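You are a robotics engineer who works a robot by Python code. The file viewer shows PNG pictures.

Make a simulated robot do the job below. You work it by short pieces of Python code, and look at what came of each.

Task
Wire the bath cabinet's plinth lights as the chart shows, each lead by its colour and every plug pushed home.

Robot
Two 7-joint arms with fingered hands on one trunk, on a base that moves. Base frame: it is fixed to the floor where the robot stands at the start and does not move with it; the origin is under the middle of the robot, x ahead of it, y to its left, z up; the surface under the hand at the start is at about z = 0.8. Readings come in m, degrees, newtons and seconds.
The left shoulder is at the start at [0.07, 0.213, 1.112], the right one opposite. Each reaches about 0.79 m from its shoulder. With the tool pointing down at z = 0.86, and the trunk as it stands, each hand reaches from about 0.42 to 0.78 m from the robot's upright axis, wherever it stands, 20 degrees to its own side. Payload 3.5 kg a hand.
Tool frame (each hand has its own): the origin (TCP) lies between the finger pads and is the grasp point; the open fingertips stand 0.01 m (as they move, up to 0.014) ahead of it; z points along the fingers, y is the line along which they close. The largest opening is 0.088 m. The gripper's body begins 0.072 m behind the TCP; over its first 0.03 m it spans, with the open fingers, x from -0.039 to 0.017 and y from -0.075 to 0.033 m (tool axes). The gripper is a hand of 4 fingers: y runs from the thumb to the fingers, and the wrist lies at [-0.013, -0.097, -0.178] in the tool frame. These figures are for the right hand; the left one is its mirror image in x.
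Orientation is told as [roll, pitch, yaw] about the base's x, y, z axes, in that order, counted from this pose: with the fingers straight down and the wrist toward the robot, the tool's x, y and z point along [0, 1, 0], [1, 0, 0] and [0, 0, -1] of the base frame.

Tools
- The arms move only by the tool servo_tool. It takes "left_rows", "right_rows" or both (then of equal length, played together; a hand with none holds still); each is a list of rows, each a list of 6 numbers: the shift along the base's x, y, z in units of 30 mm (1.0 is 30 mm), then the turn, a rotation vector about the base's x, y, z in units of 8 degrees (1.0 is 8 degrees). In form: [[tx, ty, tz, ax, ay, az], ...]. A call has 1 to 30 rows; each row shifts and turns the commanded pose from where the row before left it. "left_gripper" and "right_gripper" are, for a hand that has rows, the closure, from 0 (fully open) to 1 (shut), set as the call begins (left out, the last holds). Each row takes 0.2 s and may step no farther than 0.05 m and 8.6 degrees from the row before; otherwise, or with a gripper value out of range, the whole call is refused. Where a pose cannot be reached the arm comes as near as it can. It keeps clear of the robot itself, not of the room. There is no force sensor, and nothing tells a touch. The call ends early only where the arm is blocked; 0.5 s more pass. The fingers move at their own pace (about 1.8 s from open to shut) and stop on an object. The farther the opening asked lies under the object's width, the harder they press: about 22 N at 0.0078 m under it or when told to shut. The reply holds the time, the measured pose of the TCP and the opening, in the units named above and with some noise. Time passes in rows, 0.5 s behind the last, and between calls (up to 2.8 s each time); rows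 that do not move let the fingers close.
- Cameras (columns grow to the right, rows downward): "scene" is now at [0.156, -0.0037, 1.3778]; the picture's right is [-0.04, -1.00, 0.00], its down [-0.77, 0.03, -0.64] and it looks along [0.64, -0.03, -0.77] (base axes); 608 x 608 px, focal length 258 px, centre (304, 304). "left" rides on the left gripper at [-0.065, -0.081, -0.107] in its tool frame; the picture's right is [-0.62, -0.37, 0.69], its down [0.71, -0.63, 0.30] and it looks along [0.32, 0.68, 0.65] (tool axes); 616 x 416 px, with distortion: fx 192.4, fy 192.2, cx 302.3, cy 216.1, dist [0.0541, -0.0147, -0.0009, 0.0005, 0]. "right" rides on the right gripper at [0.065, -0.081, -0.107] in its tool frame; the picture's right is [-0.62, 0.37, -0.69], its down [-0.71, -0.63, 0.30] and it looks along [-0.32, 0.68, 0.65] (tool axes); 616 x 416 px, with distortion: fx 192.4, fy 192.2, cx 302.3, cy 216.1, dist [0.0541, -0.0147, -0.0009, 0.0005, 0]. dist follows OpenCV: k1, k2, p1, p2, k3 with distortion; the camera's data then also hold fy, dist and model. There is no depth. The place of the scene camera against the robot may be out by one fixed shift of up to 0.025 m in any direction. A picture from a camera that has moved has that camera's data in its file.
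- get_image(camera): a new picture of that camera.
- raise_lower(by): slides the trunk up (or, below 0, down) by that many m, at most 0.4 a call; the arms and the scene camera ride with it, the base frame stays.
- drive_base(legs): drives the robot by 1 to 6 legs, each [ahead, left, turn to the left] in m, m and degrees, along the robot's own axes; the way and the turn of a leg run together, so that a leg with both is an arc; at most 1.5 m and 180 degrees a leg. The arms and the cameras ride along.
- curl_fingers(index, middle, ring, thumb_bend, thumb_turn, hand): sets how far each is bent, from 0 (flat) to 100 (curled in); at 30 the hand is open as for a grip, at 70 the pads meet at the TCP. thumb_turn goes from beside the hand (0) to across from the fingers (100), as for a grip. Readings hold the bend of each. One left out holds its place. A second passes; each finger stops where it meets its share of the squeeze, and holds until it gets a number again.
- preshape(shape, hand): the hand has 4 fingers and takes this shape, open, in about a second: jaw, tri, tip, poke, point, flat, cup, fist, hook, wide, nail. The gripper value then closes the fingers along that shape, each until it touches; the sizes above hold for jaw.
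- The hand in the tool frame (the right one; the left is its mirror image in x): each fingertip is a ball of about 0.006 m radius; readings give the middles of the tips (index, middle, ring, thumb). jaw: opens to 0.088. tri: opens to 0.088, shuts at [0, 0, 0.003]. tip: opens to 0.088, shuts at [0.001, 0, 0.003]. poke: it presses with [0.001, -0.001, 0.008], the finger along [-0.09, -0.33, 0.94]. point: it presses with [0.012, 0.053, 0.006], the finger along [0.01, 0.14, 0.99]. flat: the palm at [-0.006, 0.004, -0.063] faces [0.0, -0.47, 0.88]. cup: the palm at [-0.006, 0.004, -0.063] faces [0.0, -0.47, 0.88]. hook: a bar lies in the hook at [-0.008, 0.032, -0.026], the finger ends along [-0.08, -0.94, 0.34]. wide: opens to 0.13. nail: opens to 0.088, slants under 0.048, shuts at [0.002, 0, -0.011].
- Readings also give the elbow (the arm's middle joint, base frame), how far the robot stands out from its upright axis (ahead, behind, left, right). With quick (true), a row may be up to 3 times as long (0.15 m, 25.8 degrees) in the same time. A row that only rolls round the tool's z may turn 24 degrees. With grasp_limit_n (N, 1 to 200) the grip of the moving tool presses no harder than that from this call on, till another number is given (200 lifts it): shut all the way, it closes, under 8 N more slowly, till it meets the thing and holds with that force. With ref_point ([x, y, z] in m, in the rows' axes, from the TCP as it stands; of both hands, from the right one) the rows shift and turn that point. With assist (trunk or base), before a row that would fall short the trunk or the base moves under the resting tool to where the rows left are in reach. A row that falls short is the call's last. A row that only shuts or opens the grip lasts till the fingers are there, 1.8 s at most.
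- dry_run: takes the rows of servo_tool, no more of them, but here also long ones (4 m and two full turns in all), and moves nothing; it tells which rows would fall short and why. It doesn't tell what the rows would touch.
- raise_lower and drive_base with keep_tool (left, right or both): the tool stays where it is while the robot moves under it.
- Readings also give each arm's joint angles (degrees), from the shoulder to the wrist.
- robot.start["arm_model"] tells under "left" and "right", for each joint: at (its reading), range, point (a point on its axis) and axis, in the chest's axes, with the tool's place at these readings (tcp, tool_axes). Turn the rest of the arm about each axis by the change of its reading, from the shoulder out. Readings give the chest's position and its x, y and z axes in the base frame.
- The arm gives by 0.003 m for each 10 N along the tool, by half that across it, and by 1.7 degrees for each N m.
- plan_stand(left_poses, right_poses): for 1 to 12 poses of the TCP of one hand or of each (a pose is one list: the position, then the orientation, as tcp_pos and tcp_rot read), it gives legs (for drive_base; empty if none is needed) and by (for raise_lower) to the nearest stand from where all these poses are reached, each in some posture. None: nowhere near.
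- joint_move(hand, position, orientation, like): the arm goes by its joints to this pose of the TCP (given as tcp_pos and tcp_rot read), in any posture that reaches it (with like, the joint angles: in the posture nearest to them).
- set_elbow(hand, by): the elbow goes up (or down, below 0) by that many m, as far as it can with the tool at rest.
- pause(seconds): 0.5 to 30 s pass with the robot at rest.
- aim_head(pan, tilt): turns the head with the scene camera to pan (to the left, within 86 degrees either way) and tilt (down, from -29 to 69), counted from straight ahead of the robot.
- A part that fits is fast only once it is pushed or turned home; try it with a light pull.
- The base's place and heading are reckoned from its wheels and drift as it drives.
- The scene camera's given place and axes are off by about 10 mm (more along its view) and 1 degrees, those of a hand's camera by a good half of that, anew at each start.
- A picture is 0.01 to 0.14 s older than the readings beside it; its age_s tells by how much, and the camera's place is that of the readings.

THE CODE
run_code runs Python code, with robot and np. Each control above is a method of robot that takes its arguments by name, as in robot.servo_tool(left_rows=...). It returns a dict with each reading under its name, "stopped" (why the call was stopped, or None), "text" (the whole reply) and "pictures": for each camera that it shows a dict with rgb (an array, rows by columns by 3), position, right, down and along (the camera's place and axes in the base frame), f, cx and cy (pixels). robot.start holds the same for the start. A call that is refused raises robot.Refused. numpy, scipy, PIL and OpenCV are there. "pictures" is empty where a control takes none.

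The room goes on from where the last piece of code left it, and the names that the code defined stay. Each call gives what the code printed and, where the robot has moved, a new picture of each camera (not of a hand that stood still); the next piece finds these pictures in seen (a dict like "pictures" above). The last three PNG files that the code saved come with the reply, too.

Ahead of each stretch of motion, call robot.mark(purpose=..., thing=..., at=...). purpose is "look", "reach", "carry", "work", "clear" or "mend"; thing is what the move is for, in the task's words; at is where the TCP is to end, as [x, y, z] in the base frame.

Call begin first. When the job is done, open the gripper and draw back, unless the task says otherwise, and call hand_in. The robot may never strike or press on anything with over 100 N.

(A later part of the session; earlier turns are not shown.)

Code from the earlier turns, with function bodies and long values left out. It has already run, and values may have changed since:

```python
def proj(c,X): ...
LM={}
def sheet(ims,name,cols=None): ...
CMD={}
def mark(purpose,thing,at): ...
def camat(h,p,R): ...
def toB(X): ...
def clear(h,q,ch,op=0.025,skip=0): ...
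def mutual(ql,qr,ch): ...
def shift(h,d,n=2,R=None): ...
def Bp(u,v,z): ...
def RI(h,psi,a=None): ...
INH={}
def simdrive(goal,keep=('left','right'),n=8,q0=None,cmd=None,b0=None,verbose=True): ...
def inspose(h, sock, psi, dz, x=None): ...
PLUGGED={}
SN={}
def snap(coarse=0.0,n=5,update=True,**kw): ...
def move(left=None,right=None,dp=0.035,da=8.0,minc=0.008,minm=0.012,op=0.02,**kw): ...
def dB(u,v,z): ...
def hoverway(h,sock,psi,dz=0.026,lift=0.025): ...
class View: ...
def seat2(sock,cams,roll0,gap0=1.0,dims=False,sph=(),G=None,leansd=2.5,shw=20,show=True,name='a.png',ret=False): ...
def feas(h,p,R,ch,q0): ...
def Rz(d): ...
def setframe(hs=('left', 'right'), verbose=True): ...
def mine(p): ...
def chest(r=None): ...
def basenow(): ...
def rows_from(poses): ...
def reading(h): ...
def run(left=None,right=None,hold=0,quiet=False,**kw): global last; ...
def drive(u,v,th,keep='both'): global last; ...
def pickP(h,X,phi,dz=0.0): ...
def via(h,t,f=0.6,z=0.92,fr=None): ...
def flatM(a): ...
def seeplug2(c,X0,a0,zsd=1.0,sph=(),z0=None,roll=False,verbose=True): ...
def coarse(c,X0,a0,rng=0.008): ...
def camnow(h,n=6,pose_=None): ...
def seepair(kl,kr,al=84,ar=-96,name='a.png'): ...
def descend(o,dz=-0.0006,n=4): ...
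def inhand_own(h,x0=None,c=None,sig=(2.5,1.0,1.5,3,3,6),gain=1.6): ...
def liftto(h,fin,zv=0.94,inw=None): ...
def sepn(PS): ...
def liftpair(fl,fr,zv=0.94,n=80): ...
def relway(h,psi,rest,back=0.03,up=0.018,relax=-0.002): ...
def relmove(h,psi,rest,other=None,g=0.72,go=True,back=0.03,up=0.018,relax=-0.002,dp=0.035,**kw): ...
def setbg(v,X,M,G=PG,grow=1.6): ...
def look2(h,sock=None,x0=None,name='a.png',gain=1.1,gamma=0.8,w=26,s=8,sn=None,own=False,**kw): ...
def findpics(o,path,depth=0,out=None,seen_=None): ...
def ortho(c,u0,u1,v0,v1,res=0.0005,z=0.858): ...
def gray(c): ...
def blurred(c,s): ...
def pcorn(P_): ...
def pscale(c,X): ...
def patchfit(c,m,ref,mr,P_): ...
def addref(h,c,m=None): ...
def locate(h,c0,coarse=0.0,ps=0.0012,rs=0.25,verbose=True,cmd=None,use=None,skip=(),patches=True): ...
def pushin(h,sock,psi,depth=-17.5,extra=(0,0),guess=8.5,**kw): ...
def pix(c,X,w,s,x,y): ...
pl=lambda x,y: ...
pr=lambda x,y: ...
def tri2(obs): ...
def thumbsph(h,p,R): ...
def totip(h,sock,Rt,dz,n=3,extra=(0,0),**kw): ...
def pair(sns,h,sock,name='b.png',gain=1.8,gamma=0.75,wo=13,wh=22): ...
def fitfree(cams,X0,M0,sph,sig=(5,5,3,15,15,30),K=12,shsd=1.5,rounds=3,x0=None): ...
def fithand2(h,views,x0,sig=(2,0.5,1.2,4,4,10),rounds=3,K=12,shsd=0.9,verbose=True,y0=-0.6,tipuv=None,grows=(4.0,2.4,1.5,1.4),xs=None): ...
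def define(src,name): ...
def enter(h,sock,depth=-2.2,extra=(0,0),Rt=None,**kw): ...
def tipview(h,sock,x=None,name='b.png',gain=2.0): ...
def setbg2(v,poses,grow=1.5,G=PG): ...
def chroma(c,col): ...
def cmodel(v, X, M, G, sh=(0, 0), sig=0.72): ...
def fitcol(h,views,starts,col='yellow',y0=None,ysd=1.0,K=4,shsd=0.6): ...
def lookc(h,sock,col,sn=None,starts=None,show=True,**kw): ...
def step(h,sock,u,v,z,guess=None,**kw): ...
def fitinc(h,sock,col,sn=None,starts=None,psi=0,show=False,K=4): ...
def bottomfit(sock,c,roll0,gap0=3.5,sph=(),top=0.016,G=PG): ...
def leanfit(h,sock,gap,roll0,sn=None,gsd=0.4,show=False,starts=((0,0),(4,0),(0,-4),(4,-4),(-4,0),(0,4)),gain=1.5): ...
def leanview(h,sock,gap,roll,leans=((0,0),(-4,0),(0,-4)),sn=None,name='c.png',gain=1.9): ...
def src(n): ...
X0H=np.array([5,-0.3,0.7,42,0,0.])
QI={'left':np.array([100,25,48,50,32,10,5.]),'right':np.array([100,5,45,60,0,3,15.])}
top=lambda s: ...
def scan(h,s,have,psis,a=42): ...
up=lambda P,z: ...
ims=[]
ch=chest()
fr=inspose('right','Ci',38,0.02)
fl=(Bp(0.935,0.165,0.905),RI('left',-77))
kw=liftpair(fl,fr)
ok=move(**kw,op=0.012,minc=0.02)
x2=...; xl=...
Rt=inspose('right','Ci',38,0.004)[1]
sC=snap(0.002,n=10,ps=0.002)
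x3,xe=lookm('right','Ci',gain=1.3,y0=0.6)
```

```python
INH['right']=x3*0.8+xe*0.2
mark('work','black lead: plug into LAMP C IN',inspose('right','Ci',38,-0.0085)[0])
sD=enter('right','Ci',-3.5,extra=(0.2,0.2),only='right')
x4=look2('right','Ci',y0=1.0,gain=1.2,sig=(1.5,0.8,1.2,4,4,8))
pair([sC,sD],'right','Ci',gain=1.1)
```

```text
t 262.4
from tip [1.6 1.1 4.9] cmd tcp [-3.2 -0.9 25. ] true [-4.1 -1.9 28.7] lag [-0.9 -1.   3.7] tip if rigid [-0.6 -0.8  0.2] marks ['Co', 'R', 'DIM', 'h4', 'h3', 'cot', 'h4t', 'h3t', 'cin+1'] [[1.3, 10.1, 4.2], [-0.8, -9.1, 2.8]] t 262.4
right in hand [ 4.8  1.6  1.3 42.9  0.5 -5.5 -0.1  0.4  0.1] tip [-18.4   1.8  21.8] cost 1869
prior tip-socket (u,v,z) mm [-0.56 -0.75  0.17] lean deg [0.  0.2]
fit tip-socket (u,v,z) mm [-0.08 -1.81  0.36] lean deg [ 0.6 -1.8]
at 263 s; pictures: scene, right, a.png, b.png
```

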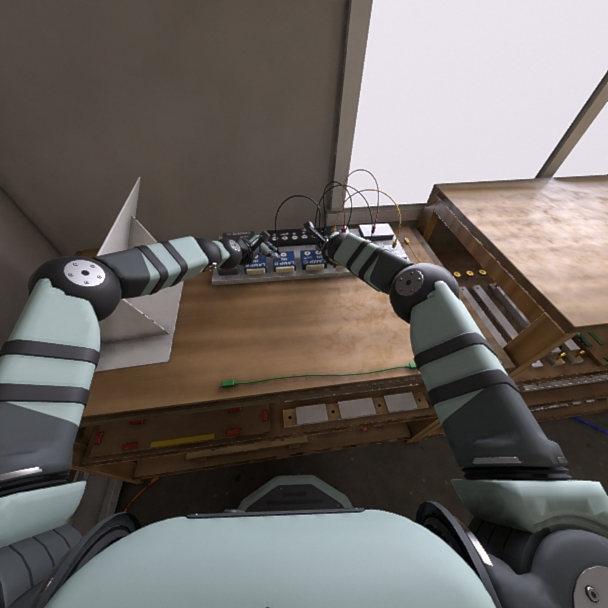

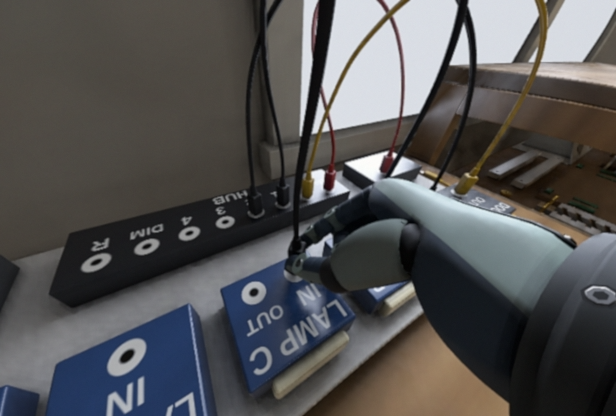

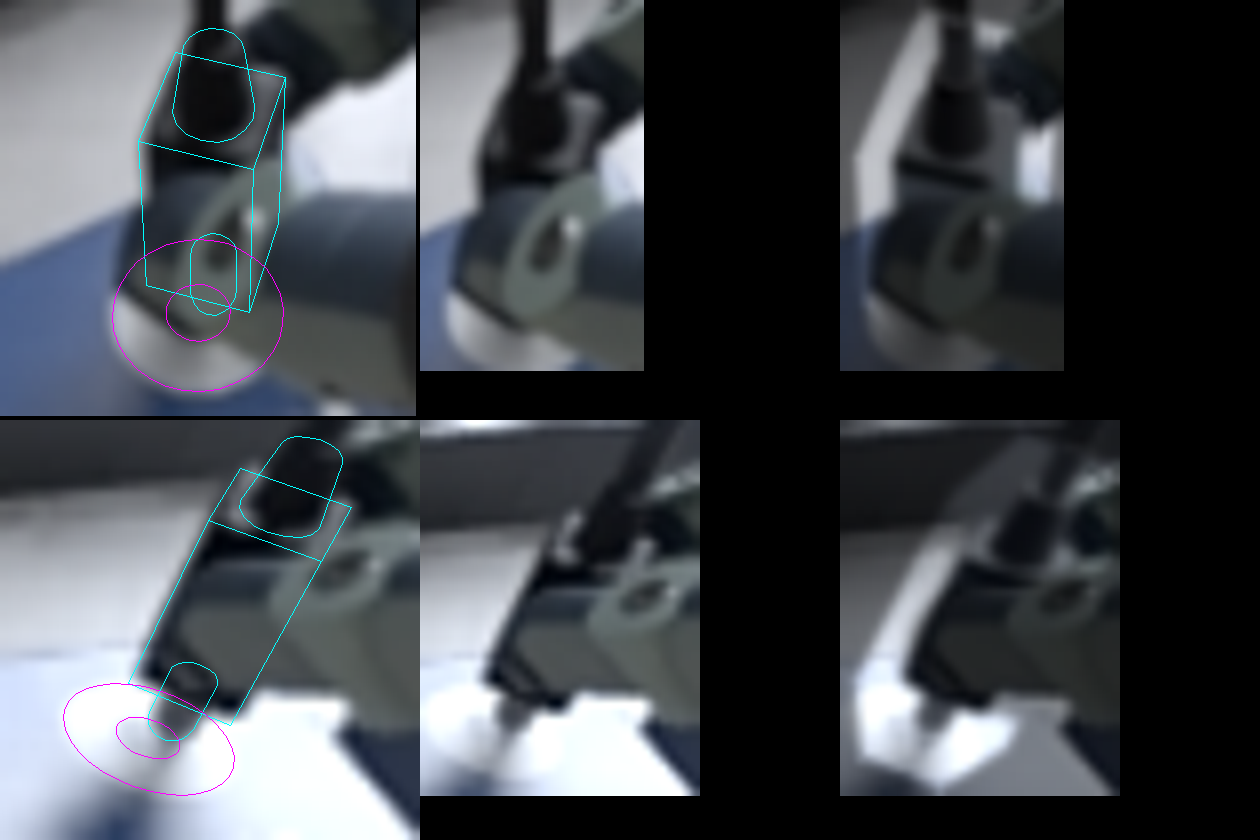

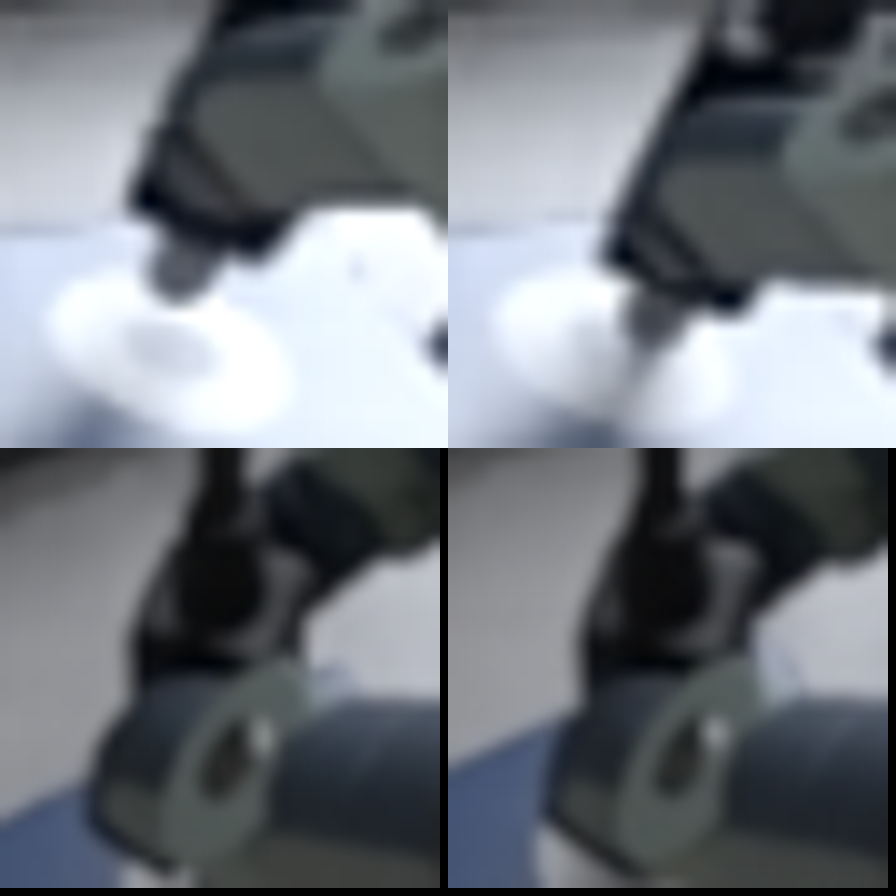

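```python
define('''
def hop(h,sock,u,v,up=4.8,dz=0.0,guess=-1.5):
    p,R=CMD[h];d=dB(u,v,0)
    run(**{h:[(p,R),(p+d*0.15+[0,0,up/1000],R),(p+d+[0,0,up/1000],R),(p+d+[0,0,(up*0.55+dz*0.45)/1000],R),(p+d+[0,0,dz/1000],R)]},quiet=True,only=h)
    ZC[h]=ZC[h]+[u,v,dz];CMD[h]=(p+d+[0,0,guess/1000],R)
    sn=snap(0.003,n=8,ps=0.003,verbose=False);t=tcpoff(h,sock);print('cmd',ZC[h].round(1),'true',t,'lag',(t-ZC[h]).round(1),(np.array(last[h+'_fingertips'])[[0,3]]*1000).round(1).tolist());return sn
''','hop')
sD2=hop('right','Ci',0.1,2.2,dz=0.3)
x4=look2('right','Ci',x0=x4,y0=1.4,gain=1.2,sig=(1.5,0.8,1.2,4,4,8))
pair([sC,sD,sD2],'right','Ci',gain=1.1)
```

```text
t 264.4
cmd [-3.1  1.3 25.3] true [-3.9  0.6 26.7] lag [-0.8 -0.7  1.4] [[1.3, 10.1, 4.2], [-1.3, -9.6, 3.1]]
right in hand [ 4.6  2.1  1.4 42.7 -0.  -7.8 -0.   0.4  0.4] tip [-18.2   2.1  21.7] cost 2014
prior tip-socket (u,v,z) mm [-0.47  1.72 -1.81] lean deg [-0.2  0.1]
fit tip-socket (u,v,z) mm [ 0.24  0.42 -1.46] lean deg [-0.1 -1.6]
at 265 s; pictures: scene, a.png, b.png
```

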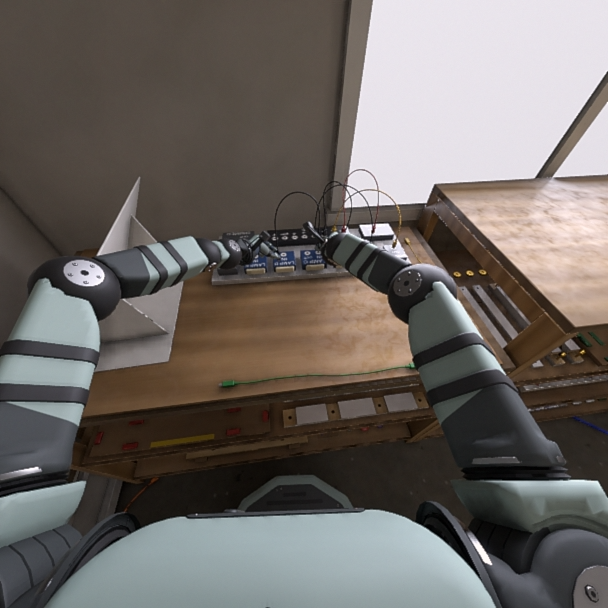

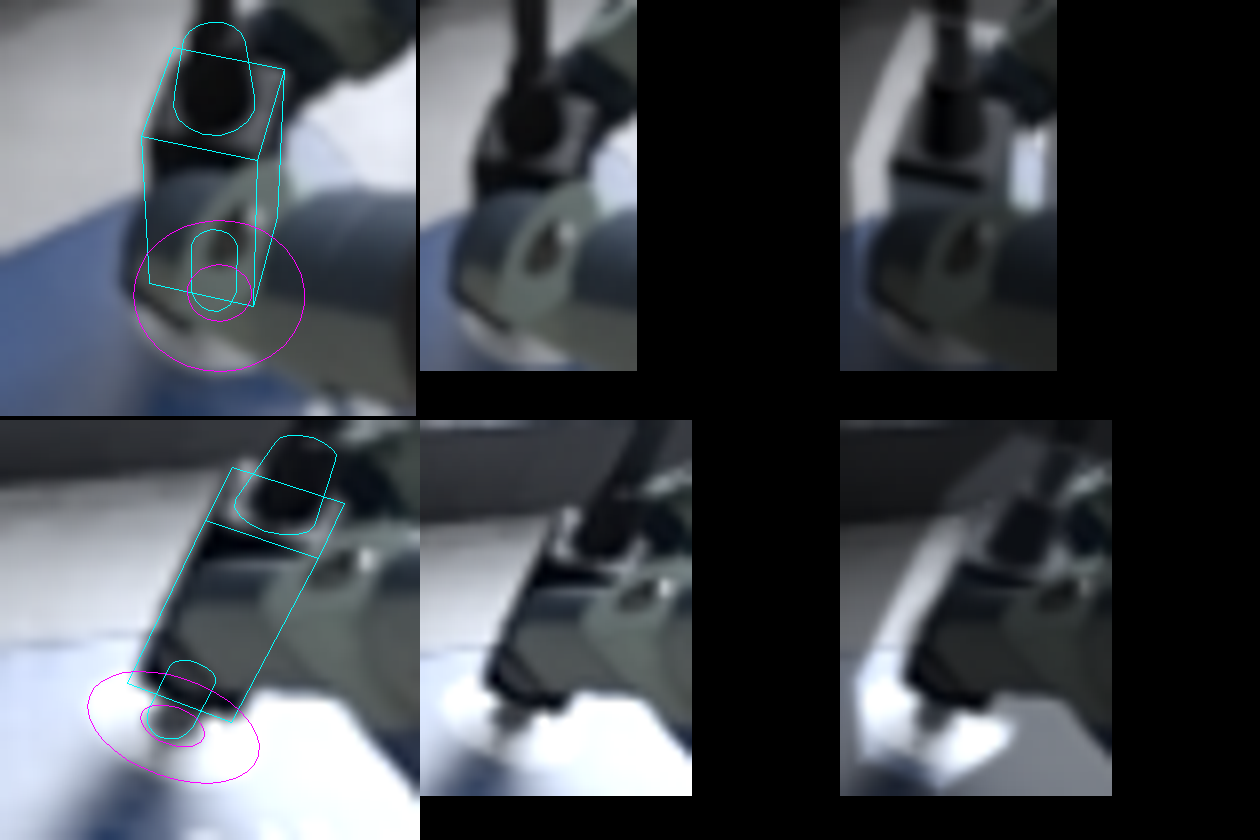

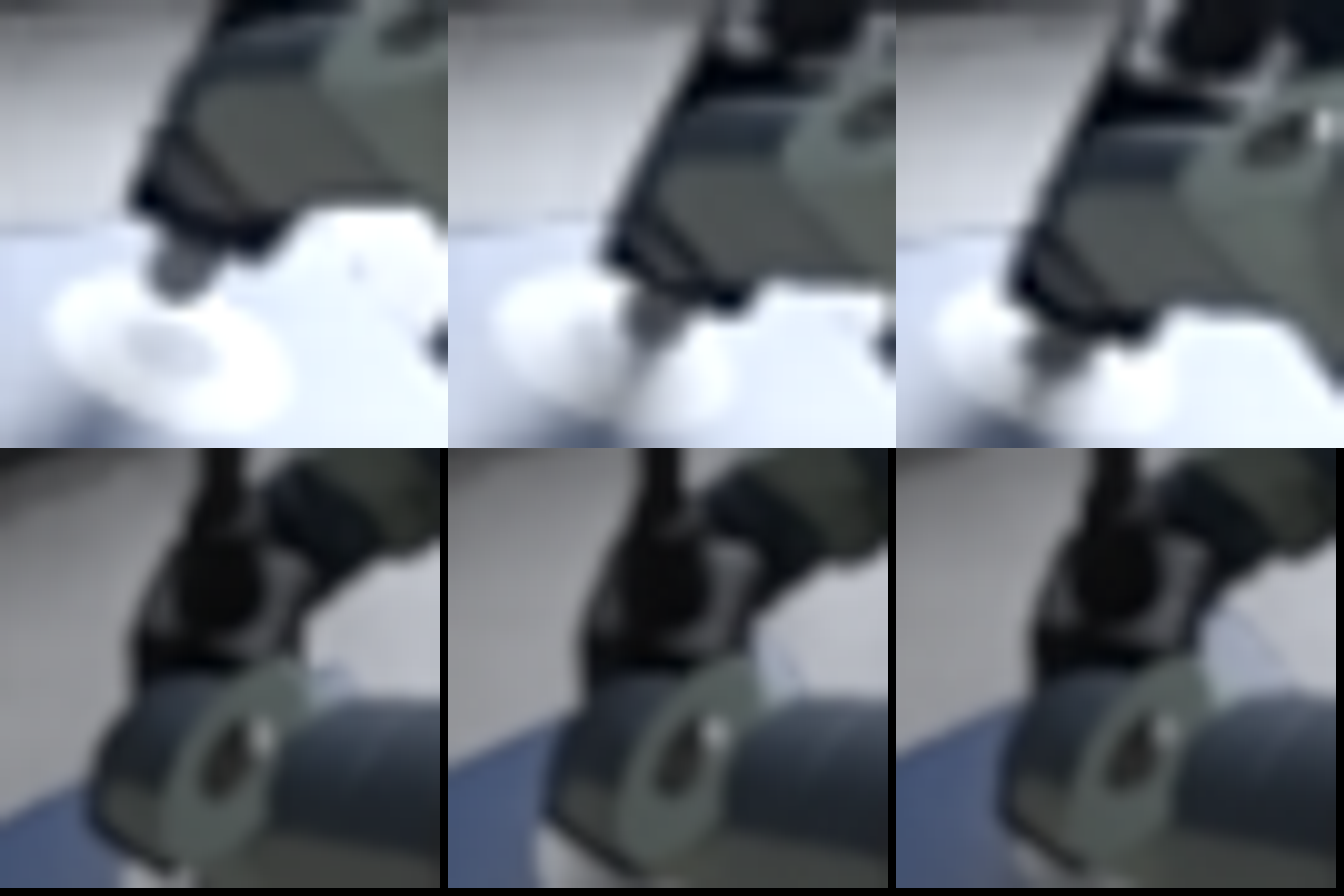

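```python
define('''
def stroke(h,sock,u,v,z,guess=-7.5,grip=22):
    p,R=CMD[h];d=dB(u,v,0);ps=[(p,R),(p+d*0.3+[0,0,z*0.00015],R),(p+d*0.7+[0,0,z*0.0004],R),(p+d+[0,0,z*0.00075],R),(p+d+[0,0,z*0.001],R)]
    run(**{h:ps},quiet=True,only=h,**{h+'_gripper':1},grasp_limit_n=grip);ZC[h]=ZC[h]+[u,v,z];CMD[h]=(p+d+[0,0,guess/1000],R)
    sn=snap(0.003,n=8,ps=0.003,verbose=False);t=tcpoff(h,sock)
    print('cmd tcp',ZC[h].round(1),'true',t,'lag',(t-ZC[h]).round(1),len(sn[h]['rings']),'marks',(np.array(last[h+'_fingertips'])[[0,3]]*1000).round(1).tolist(),'t',last['time']);return sn
''','stroke')
sF=stroke('right','Ci',-0.5,0.4,-16)
pair([sD,sD2,sF],'right','Ci',gain=1.1)
leanview('right','Ci',1.0,42,leans=((0,0),(2.5,-2.5)),gain=1.2)
```

```text
t 266.3
cmd tcp [-3.6  1.7  9.3] true [-3.5  0.2 18.1] lag [ 0.1 -1.5  8.8] 9 marks [[0.5, 9.0, 3.7], [-0.5, -7.7, 1.6]] t 266.3
at 266 s; pictures: scene, right, b.png, c.png
```

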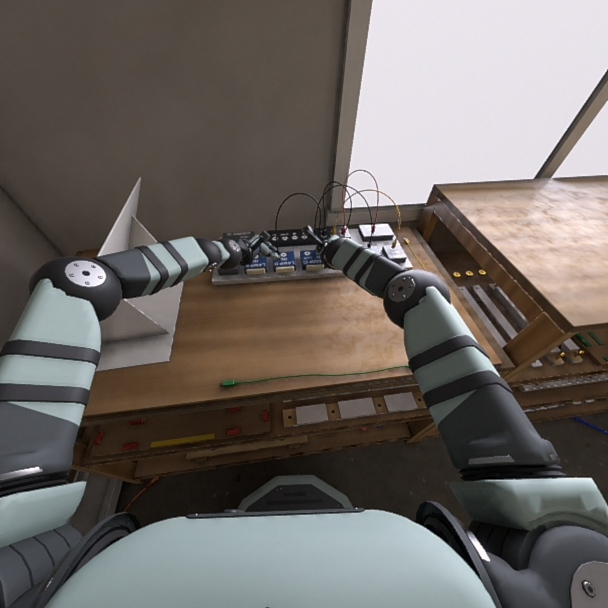

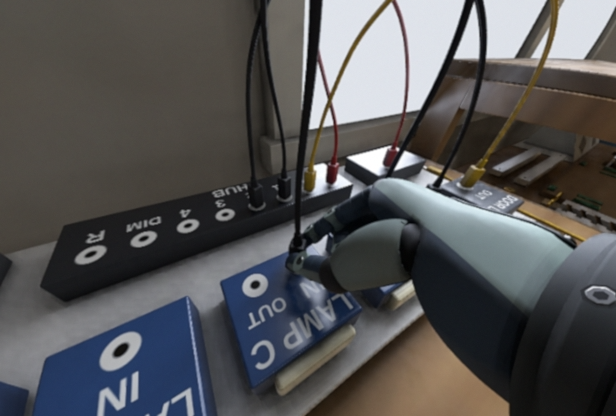

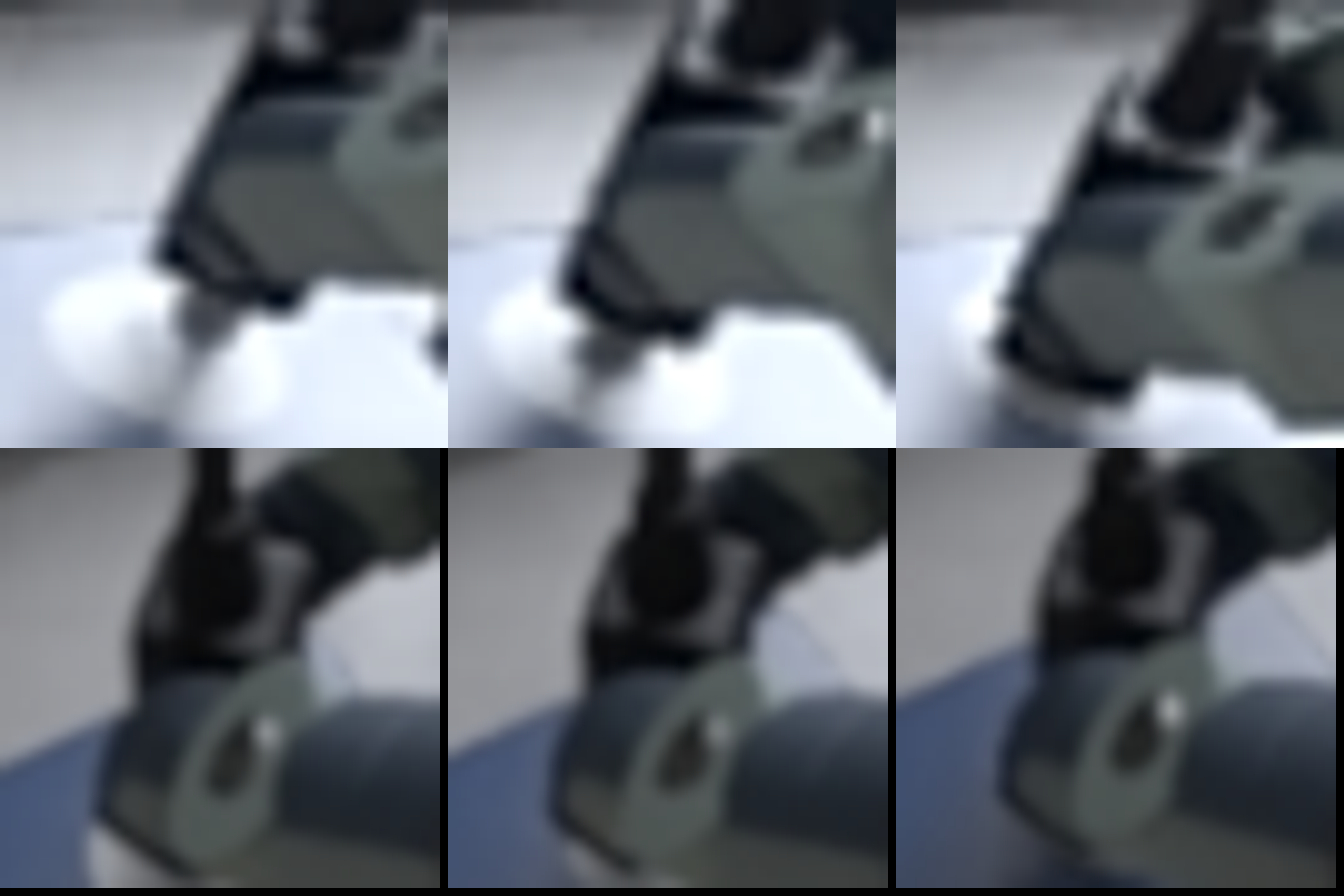

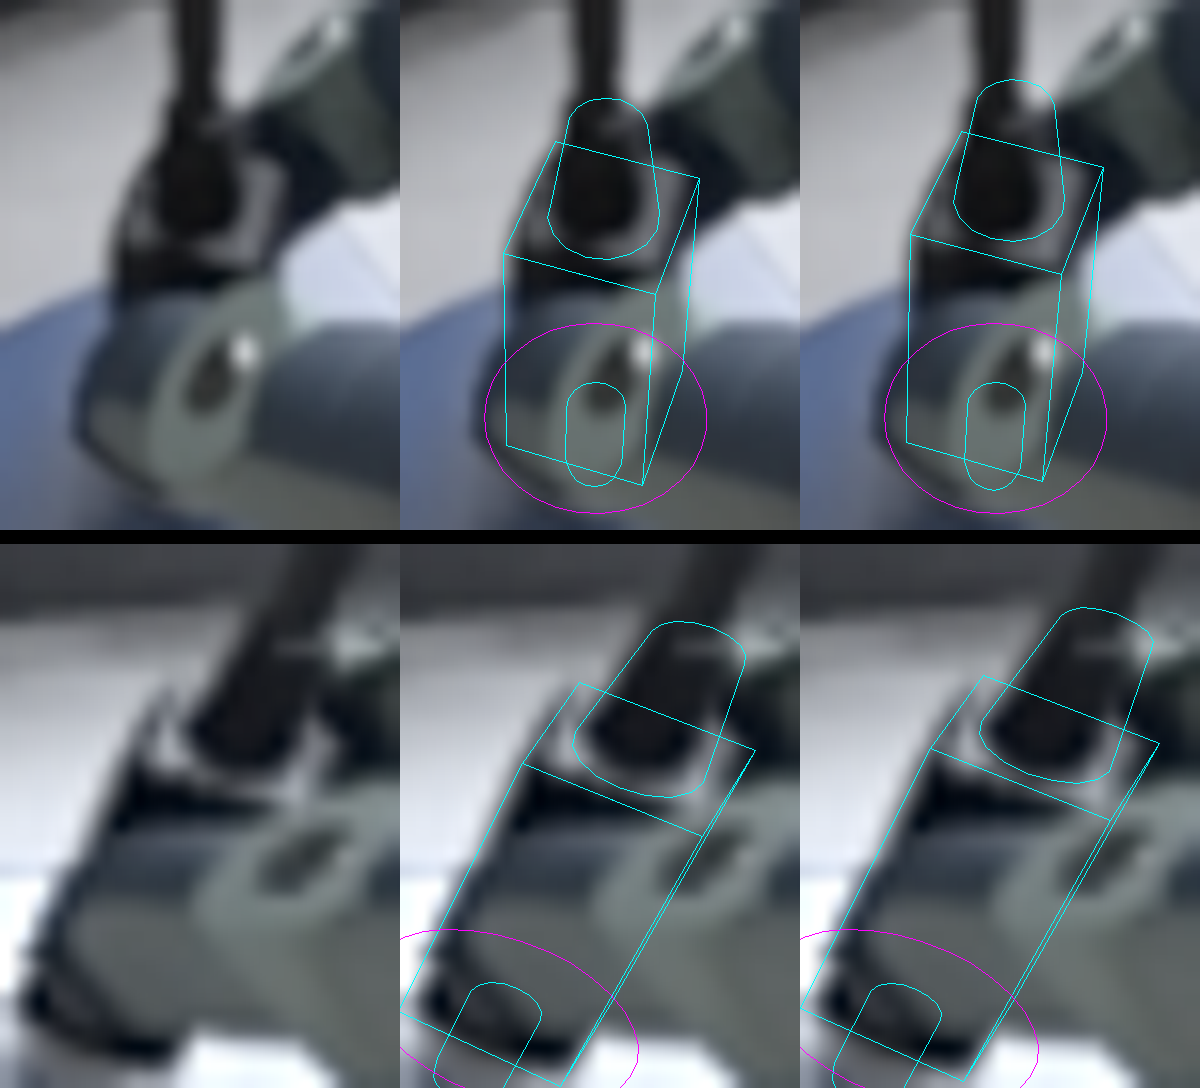

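```python
sG=step('right','Ci',0.0,-0.8,13.0,guess=2.0,only='right')
pair([sD2,sF,sG],'right','Ci',gain=1.1)
insgrid('left','h4',(-70,-62,-55),np.arange(0.08,0.21,0.04),range(-30,-5,5))
```

```text
t 267.4
cmd tcp [-3.6  0.9 22.3] true [-3.2 -0.1 19.8] lag [ 0.4 -1.  -2.5] 8 marks [[0.5, 9.0, 3.7], [-1.8, -8.6, 2.4]] t 267.4
left h4 psis (-70, -62, -55)
     th           -30           -25           -20           -15           -10
v  0.08 |  57  62  64 |  50  55  57 |  40  46  48 |  23  33  36 |   .   .  12
v  0.12 |  55  59  60 |  47  51  52 |  35  41  42 |   9  24  27 |   .   .   .
v  0.16 |  52  55  55 |  42  46  46 |  27  33  33 |   .   .   6 |   .   .   .
v  0.20 |  46  49  48 |  34  37  36 |   .  14  12 |   .   .   . |   .   .   .
at 268 s; pictures: scene, b.png
```

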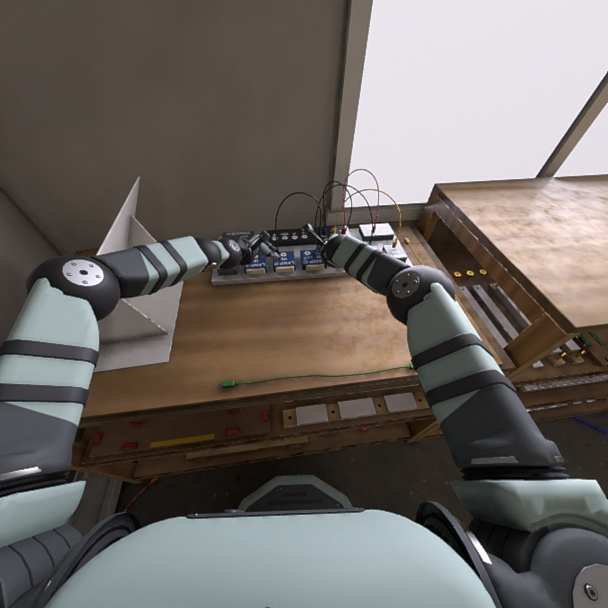

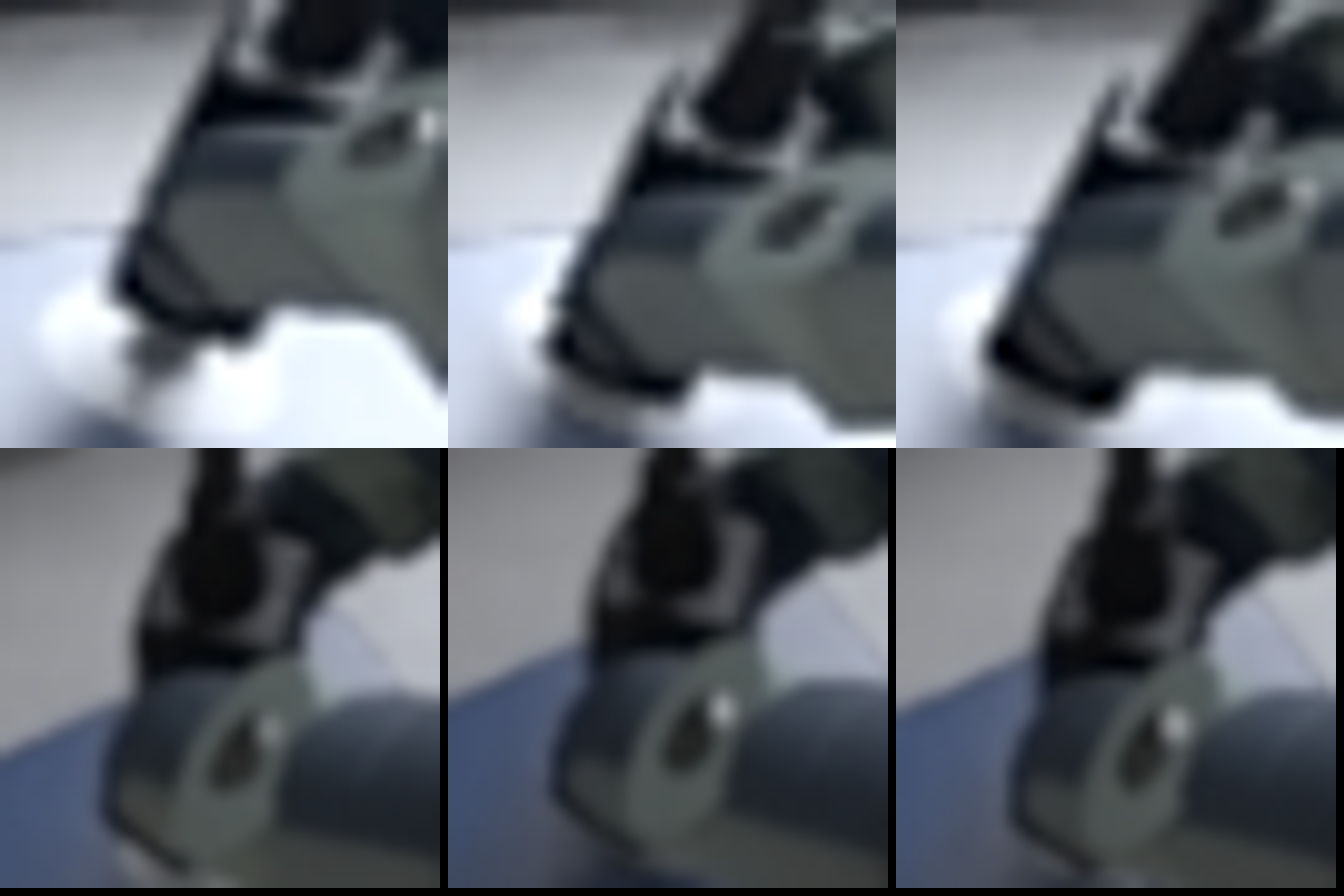

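```python
PLUGGED['Ci']='black'
fo=(Bp(0.885,-0.005,0.897),RI('right',64))
mark('clear','black lead plug in LAMP C IN',fo[0])
PS=relmove('right',38,[(Bp(0.918,0.0,0.902),RI('right',50)),fo],back=0.03,up=0.018,relax=-0.0015,only='right')
sH=snap(0.003,n=8,ps=0.003);setframe()
x=seat2('Ci',[SN['right']['c'],SN['left']['c']],42,1.0,name='c.png')
xl,xle=lookm('left',None,gain=1.8,name='b.png')
simdrive((0.238,0.12,-21,1.097))
```

```text
right rows 6 ikerr [0.    0.001] clear (0.019, 'mods', 7, 1) end (0.05, 'mods', 2) q [110, 27, 35, 78, -1, 7, 9] min [95, 0, 35, 39, -1, 7, 9] max [110, 27, 43, 78, 28, 18, 30]
right cables (0.025, 'B', 4, 1)
mutual (0.076, 0)
every row is in reach
left cmd B [0.9338 0.1659 0.9007] read-cmd [-0.6 -0.7  0.7] rot [ 0.1 -0.  -0. ] tips [[-0.8, 7.7, 4.8], [0.7, -11.2, 3.2]] q [102, 14, 46, 62, 8, 3, 9]
right cmd B [ 0.885 -0.005  0.897] read-cmd [ 0.5 -1.9  0.4] rot [ 0.3 -0.4 -0.4] tips [[0.3, 17.7, 3.1], [-1.4, -18.9, 1.8]] q [111, 28, 34, 78, -1, 8, 9]
t 270.5
left loc d [-0.1 -0.5 -0. ] [ 0.   -0.02 -0.  ] sd [0.41 0.44 0.53] D R h4 h3 h4t cin-1 cin+1 hubn-1 rms 0.1
right loc d [-0.  -1.6  1.1] [ 0.23 -0.26 -0.32] sd [0.29 0.17 0.37] D Co DIMMER R DIM h4 h3 dt cot cit h4t h3t cin-1 cin+1 dn-1 dn+1 en-1 en+1 rms 0.08
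frame yaw -0.37 off at hands [[0.5, -5.6, 0.8], [0.7, -5.4, -0.6]] base [ 0.198  0.191 -4.828  1.099]
Ci gap 2.61 lean u 0.3 v -1.2 roll 50 sd [0.07 0.14 0.13] shift [ 0.09  0.13  0.8  -0.09  0.38  0.63] {} cost 3595
edge fit [ 4.3 -1.   1.4 44.6 -0.3  4. ] [17.4 -1.2 22.1] y0 -1.7
  cost 2175 edge 239 [ 3.8 -1.4  1.9 46.  -1.5  2.8] tip [16.2 -2.1 22.5]
  cost 2217 edge 236 [ 3.9 -1.4  2.  46.3 -1.6  3.1] tip [16.1 -2.1 22.7]
  cost 2218 edge 236 [ 3.8 -1.3  1.9 46.2 -1.4  2.8] tip [16.1 -2.  22.6]
  cost 2256 edge 235 [ 3.7 -1.4  2.  45.8 -1.1  2.8] tip [16.2 -1.9 22.4]
 drive left err 0.0 (0.034, 'mods', 7, np.float64(0.0)) [119.  54.  33.  95.   5.  14.  -2.]
 drive right err 0.0 (0.05, 'mods', 2, np.float64(0.0)) [105.   0.  44.  69.   5.   8.  15.]
at 270 s; pictures: scene, right, c.png, b.png
```

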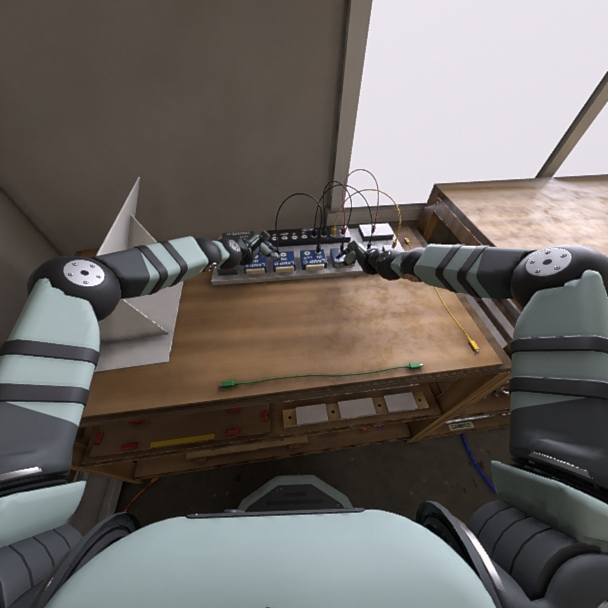

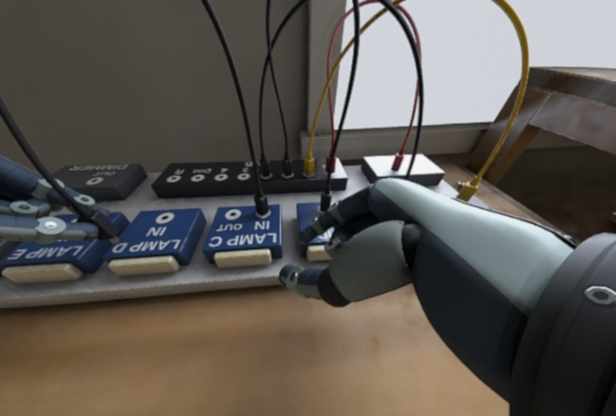

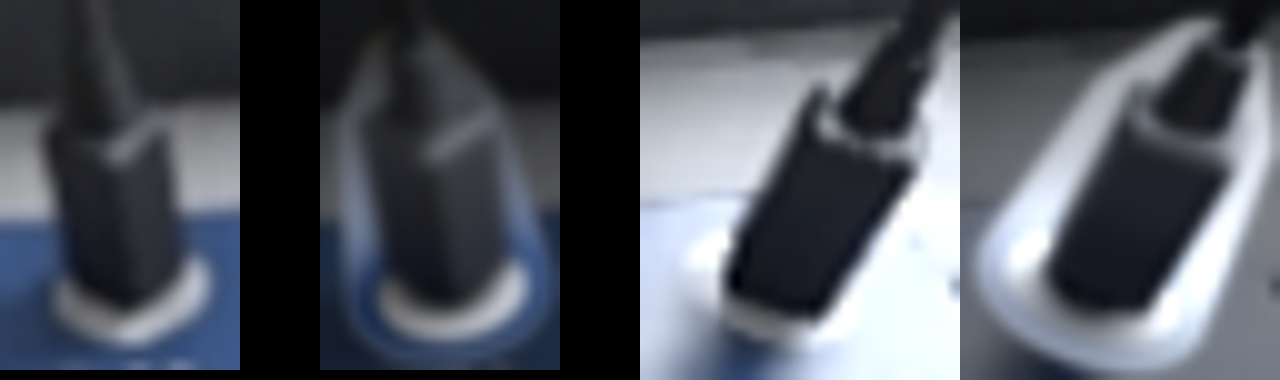

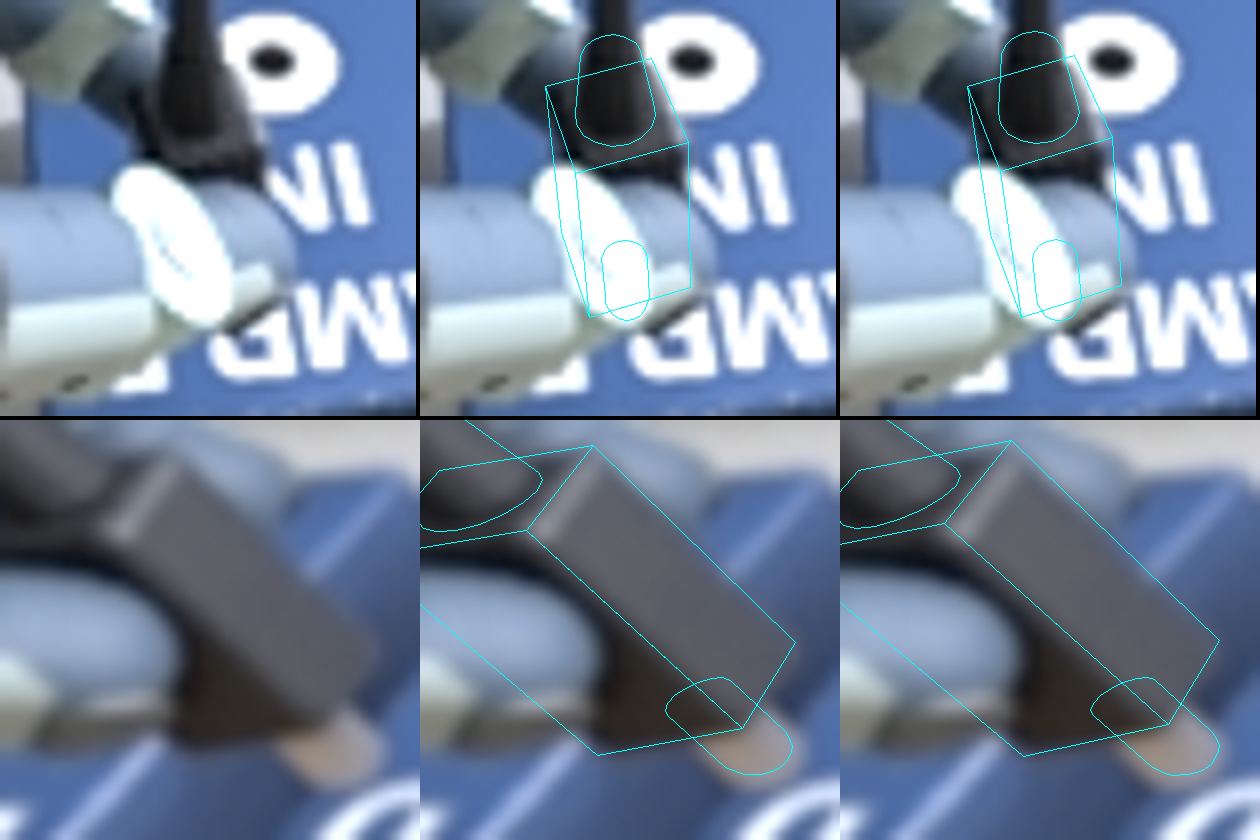

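```python
INH['left']=xl*0.6+xle*0.4
addref('right',sH['right']['c'],sH['right']['m'])
fl=inspose('left','h4',-62,0.02)
mark('carry','black lead: left plug to hub socket 4',fl[0])
drive(0.238,0.12,-21)
sA=snap(0.008,n=6,ps=0.005,rs=0.6)
setframe()
ok=move(left=hoverway('left','h4',-62,0.02,0.012),op=0.012,only='left')
if ok:
    sB=snap(0.004,n=8,ps=0.003)
    x2,xe=lookm('left','h4',gain=2.2,y0=-1.4)
    x=seat2('Ci',[SN['right']['c'],SN['left']['c']],48,1.0,name='c.png')
```

```text
drive [ 0.055 -0.06 ] -16.2 t 273.2 stopped None [  0.242   0.123 -21.028   1.103]
  left moved [ 3.1  4.2 -0.3] [-0.2  0.3  0.1] q [119.6, 56.3, 33.2, 97.6, 5.1, 15.1, -3.5]
  right moved [3.3 3.6 0.2] [-0.3  0.2  0.5] q [106.2, 1.0, 44.3, 71.0, 5.4, 9.1, 14.2]
left loc d [ 2.4  2.  -0.3] [-0.34  0.1  -0.1 ] sd [0.46 0.55 0.63] D R DIM h4 h3 h4t cin-1 cin+1 rms 0.13
right loc d [2.2 2.1 0.5] [-0.38  0.3   0.28] sd [0.27 0.16 0.34] D Co DIMMER R DIM h4 h3 dt cot cit rt h4t h3t cin-1 cin+1 dn-1 dn+1 en-1 en+1 dimmern-1 rms 0.1
frame yaw -0.18 off at hands [[1.6, -3.3, 0.1], [1.0, -3.5, -0.1]] base [  0.242   0.123 -21.224   1.103]
left rows 6 ikerr [0.    0.001] clear (0.039, 'mods', 7, 1) end (0.041, 'mods', 7) q [102, 25, 43, 52, 20, 6, 16] min [102, 25, 33, 52, 5, 6, -3] max [119, 56, 43, 97, 20, 16, 16]
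left cables (0.056, 'A', 1, 6)
mutual (0.137, 2)
every row is in reach
left cmd B [1.0693 0.1045 0.9057] read-cmd [ 1.9 -1.2  0.1] rot [0.1 0.  0.1] tips [[-0.8, 7.7, 4.8], [0.7, -11.2, 3.2]] q [103, 25, 42, 52, 20, 6, 17]
right cmd B [ 0.8871 -0.0045  0.8986] read-cmd [ 1.1  0.5 -0.4] rot [ 0.  -0.1 -0.1] tips [[0.3, 17.7, 3.1], [-1.4, -18.9, 1.8]] q [106, 1, 44, 71, 6, 9, 14]
t 275.3
left loc d [ 1.4 -1.5  0.2] [-0.   -0.04  0.11] sd [0.25 0.23 0.25] D h4 h3 h3t hubn-1 rms 0.09
right loc d [ 0.4  0.4 -0.1] [-0.   -0.   -0.02] sd [0.24 0.15 0.29] E D Co DIMMER R DIM h4 h3 et dt cot cit rt dimt h4t h3t cin-1 cin+1 dn-1 dn+1 en-1 en+1 rms 0.06
edge fit [ 5.  -1.   1.1 43.4 -1.9  8.8] [18.5 -1.9 22. ] y0 -1.4
  cost 538 edge 216 [ 3.9 -1.1  1.6 44.  -1.9  5.9] tip [17.1 -2.  21.8]
  cost 561 edge 214 [ 3.9 -1.1  1.6 44.3 -1.9  6.1] tip [17.1 -1.9 21.9]
  cost 564 edge 215 [ 4.  -1.   1.6 44.4 -1.8  6. ] tip [17.  -1.8 22. ]
  cost 565 edge 215 [ 3.9 -1.1  1.7 44.4 -1.8  6. ] tip [17.  -1.9 22. ]
edge tip-socket (u,v,z) mm [ 0.58 -0.23 19.2 ] lean deg [-1.7  1.4]
fit tip-socket (u,v,z) mm [ 0.9  -1.02 20.24] lean deg [-1.5  0.8]
Ci gap 1.49 lean u 1.5 v -0.9 roll 48 sd [0.2  0.56 0.2 ] shift [ 0.02  0.16  0.84  0.   -0.    0.7 ] {} cost 1199
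at 275 s; pictures: scene, right, left, a.png
```

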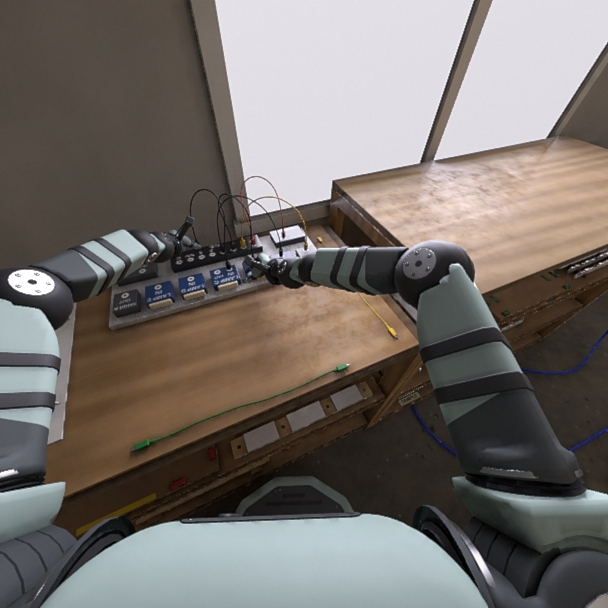

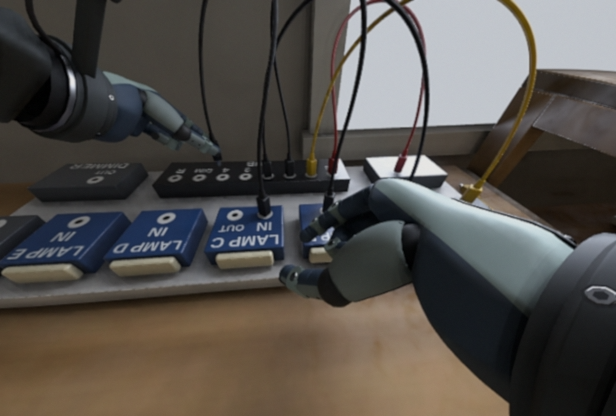

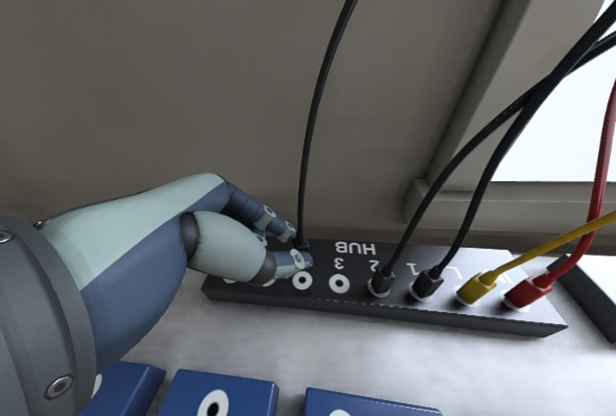

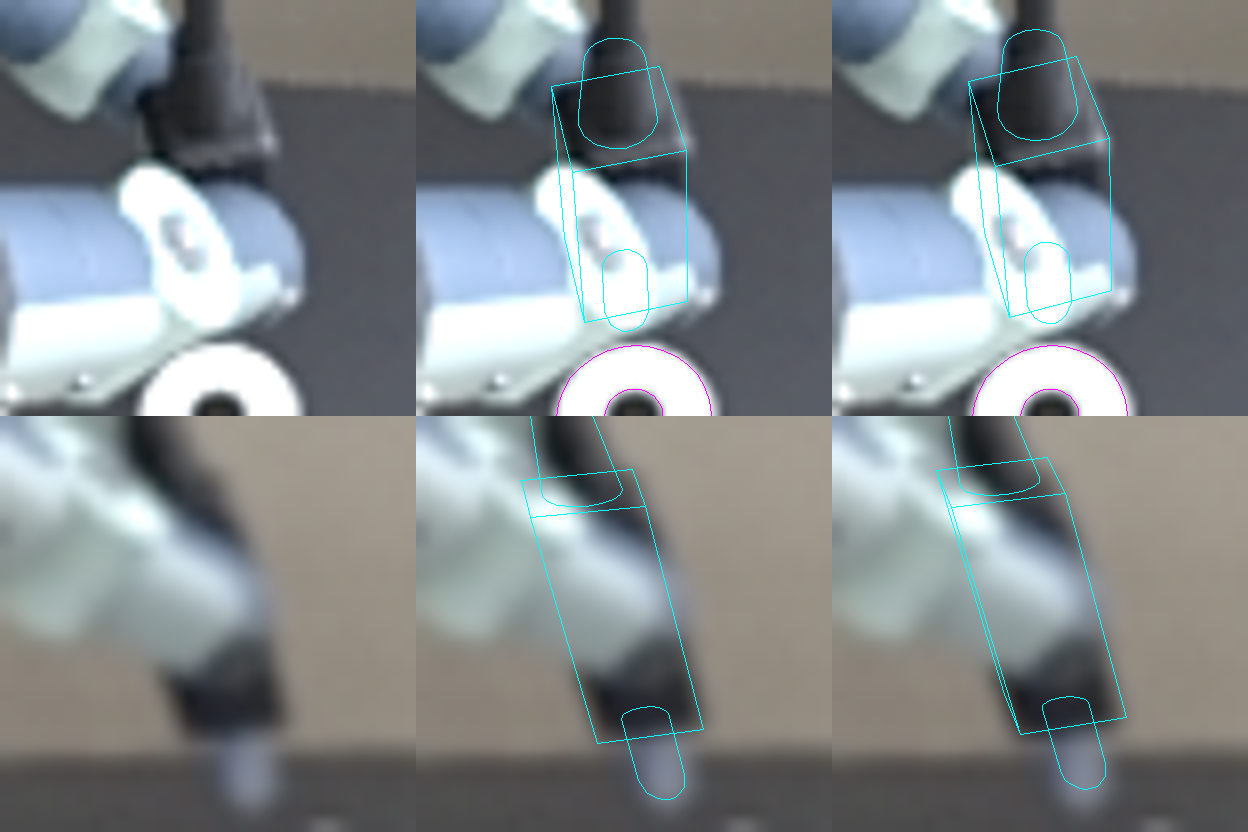

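```python
INH['left']=x2
Rt=inspose('left','h4',-62,0.004)[1]
mark('carry','black lead: plug into hub socket 4',inspose('left','h4',-62,-0.002)[0])
totip('left','h4',Rt,0.004,n=3,extra=(0.5,-0.5),only='left')
sC=snap(0.002,n=10,ps=0.002)
x3,xe=lookm('left','h4',gain=2.2,y0=-1.3)
tipview('left','h4',x3)
```

```text
left cmd B [1.0697 0.1039 0.8896] read-cmd [-0.4  0.5  0. ] rot [0.1 0.2 0.1] tips [[-0.8, 7.7, 4.8], [0.7, -11.2, 3.2]] q [101, 26, 41, 54, 16, 9, 17]
right cmd B [ 0.8876 -0.0041  0.8985] read-cmd [ 0.7  0.1 -0.4] rot [ 0.  -0.1 -0. ] tips [[0.3, 17.7, 3.1], [-1.4, -18.9, 1.8]] q [106, 1, 44, 71, 6, 9, 14]
t 276.5
left loc d [-0.8  0.7 -0.5] [-0.01 -0.01  0.1 ] sd [0.18 0.18 0.23] D h3 h3t hubn-1 rms 0.17
right loc d [ 0.1 -0.  -0.1] [0.01 0.02 0.  ] sd [0.25 0.15 0.3 ] E D Co DIMMER R DIM h3 et dt cot cit rt dimt h3t cin-1 cin+1 dn-1 dn+1 en-1 en+1 rms 0.04
edge fit [ 5.1 -1.3  1.  43.4 -3.7  9.8] [18.5 -3.  22. ] y0 -1.3
  cost 649 edge 200 [ 3.9 -1.   1.5 44.3 -2.5  7.3] tip [17.1 -2.1 21.8]
  cost 650 edge 201 [ 3.9 -1.1  1.5 44.5 -2.4  7.4] tip [17.  -2.1 21.9]
  cost 653 edge 201 [ 3.9 -1.   1.5 44.6 -2.3  7.2] tip [17.  -2.1 21.9]
  cost 671 edge 202 [ 4.  -1.1  1.5 44.7 -2.4  7.4] tip [17.  -2.2 22. ]
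edge tip-socket (u,v,z) mm [-1.55  0.46  2.36] lean deg [-1.8 -0.3]
fit tip-socket (u,v,z) mm [-0.41  0.14  3.53] lean deg [-0.3 -0.5]
at 277 s; pictures: scene, left, a.png, b.png
```

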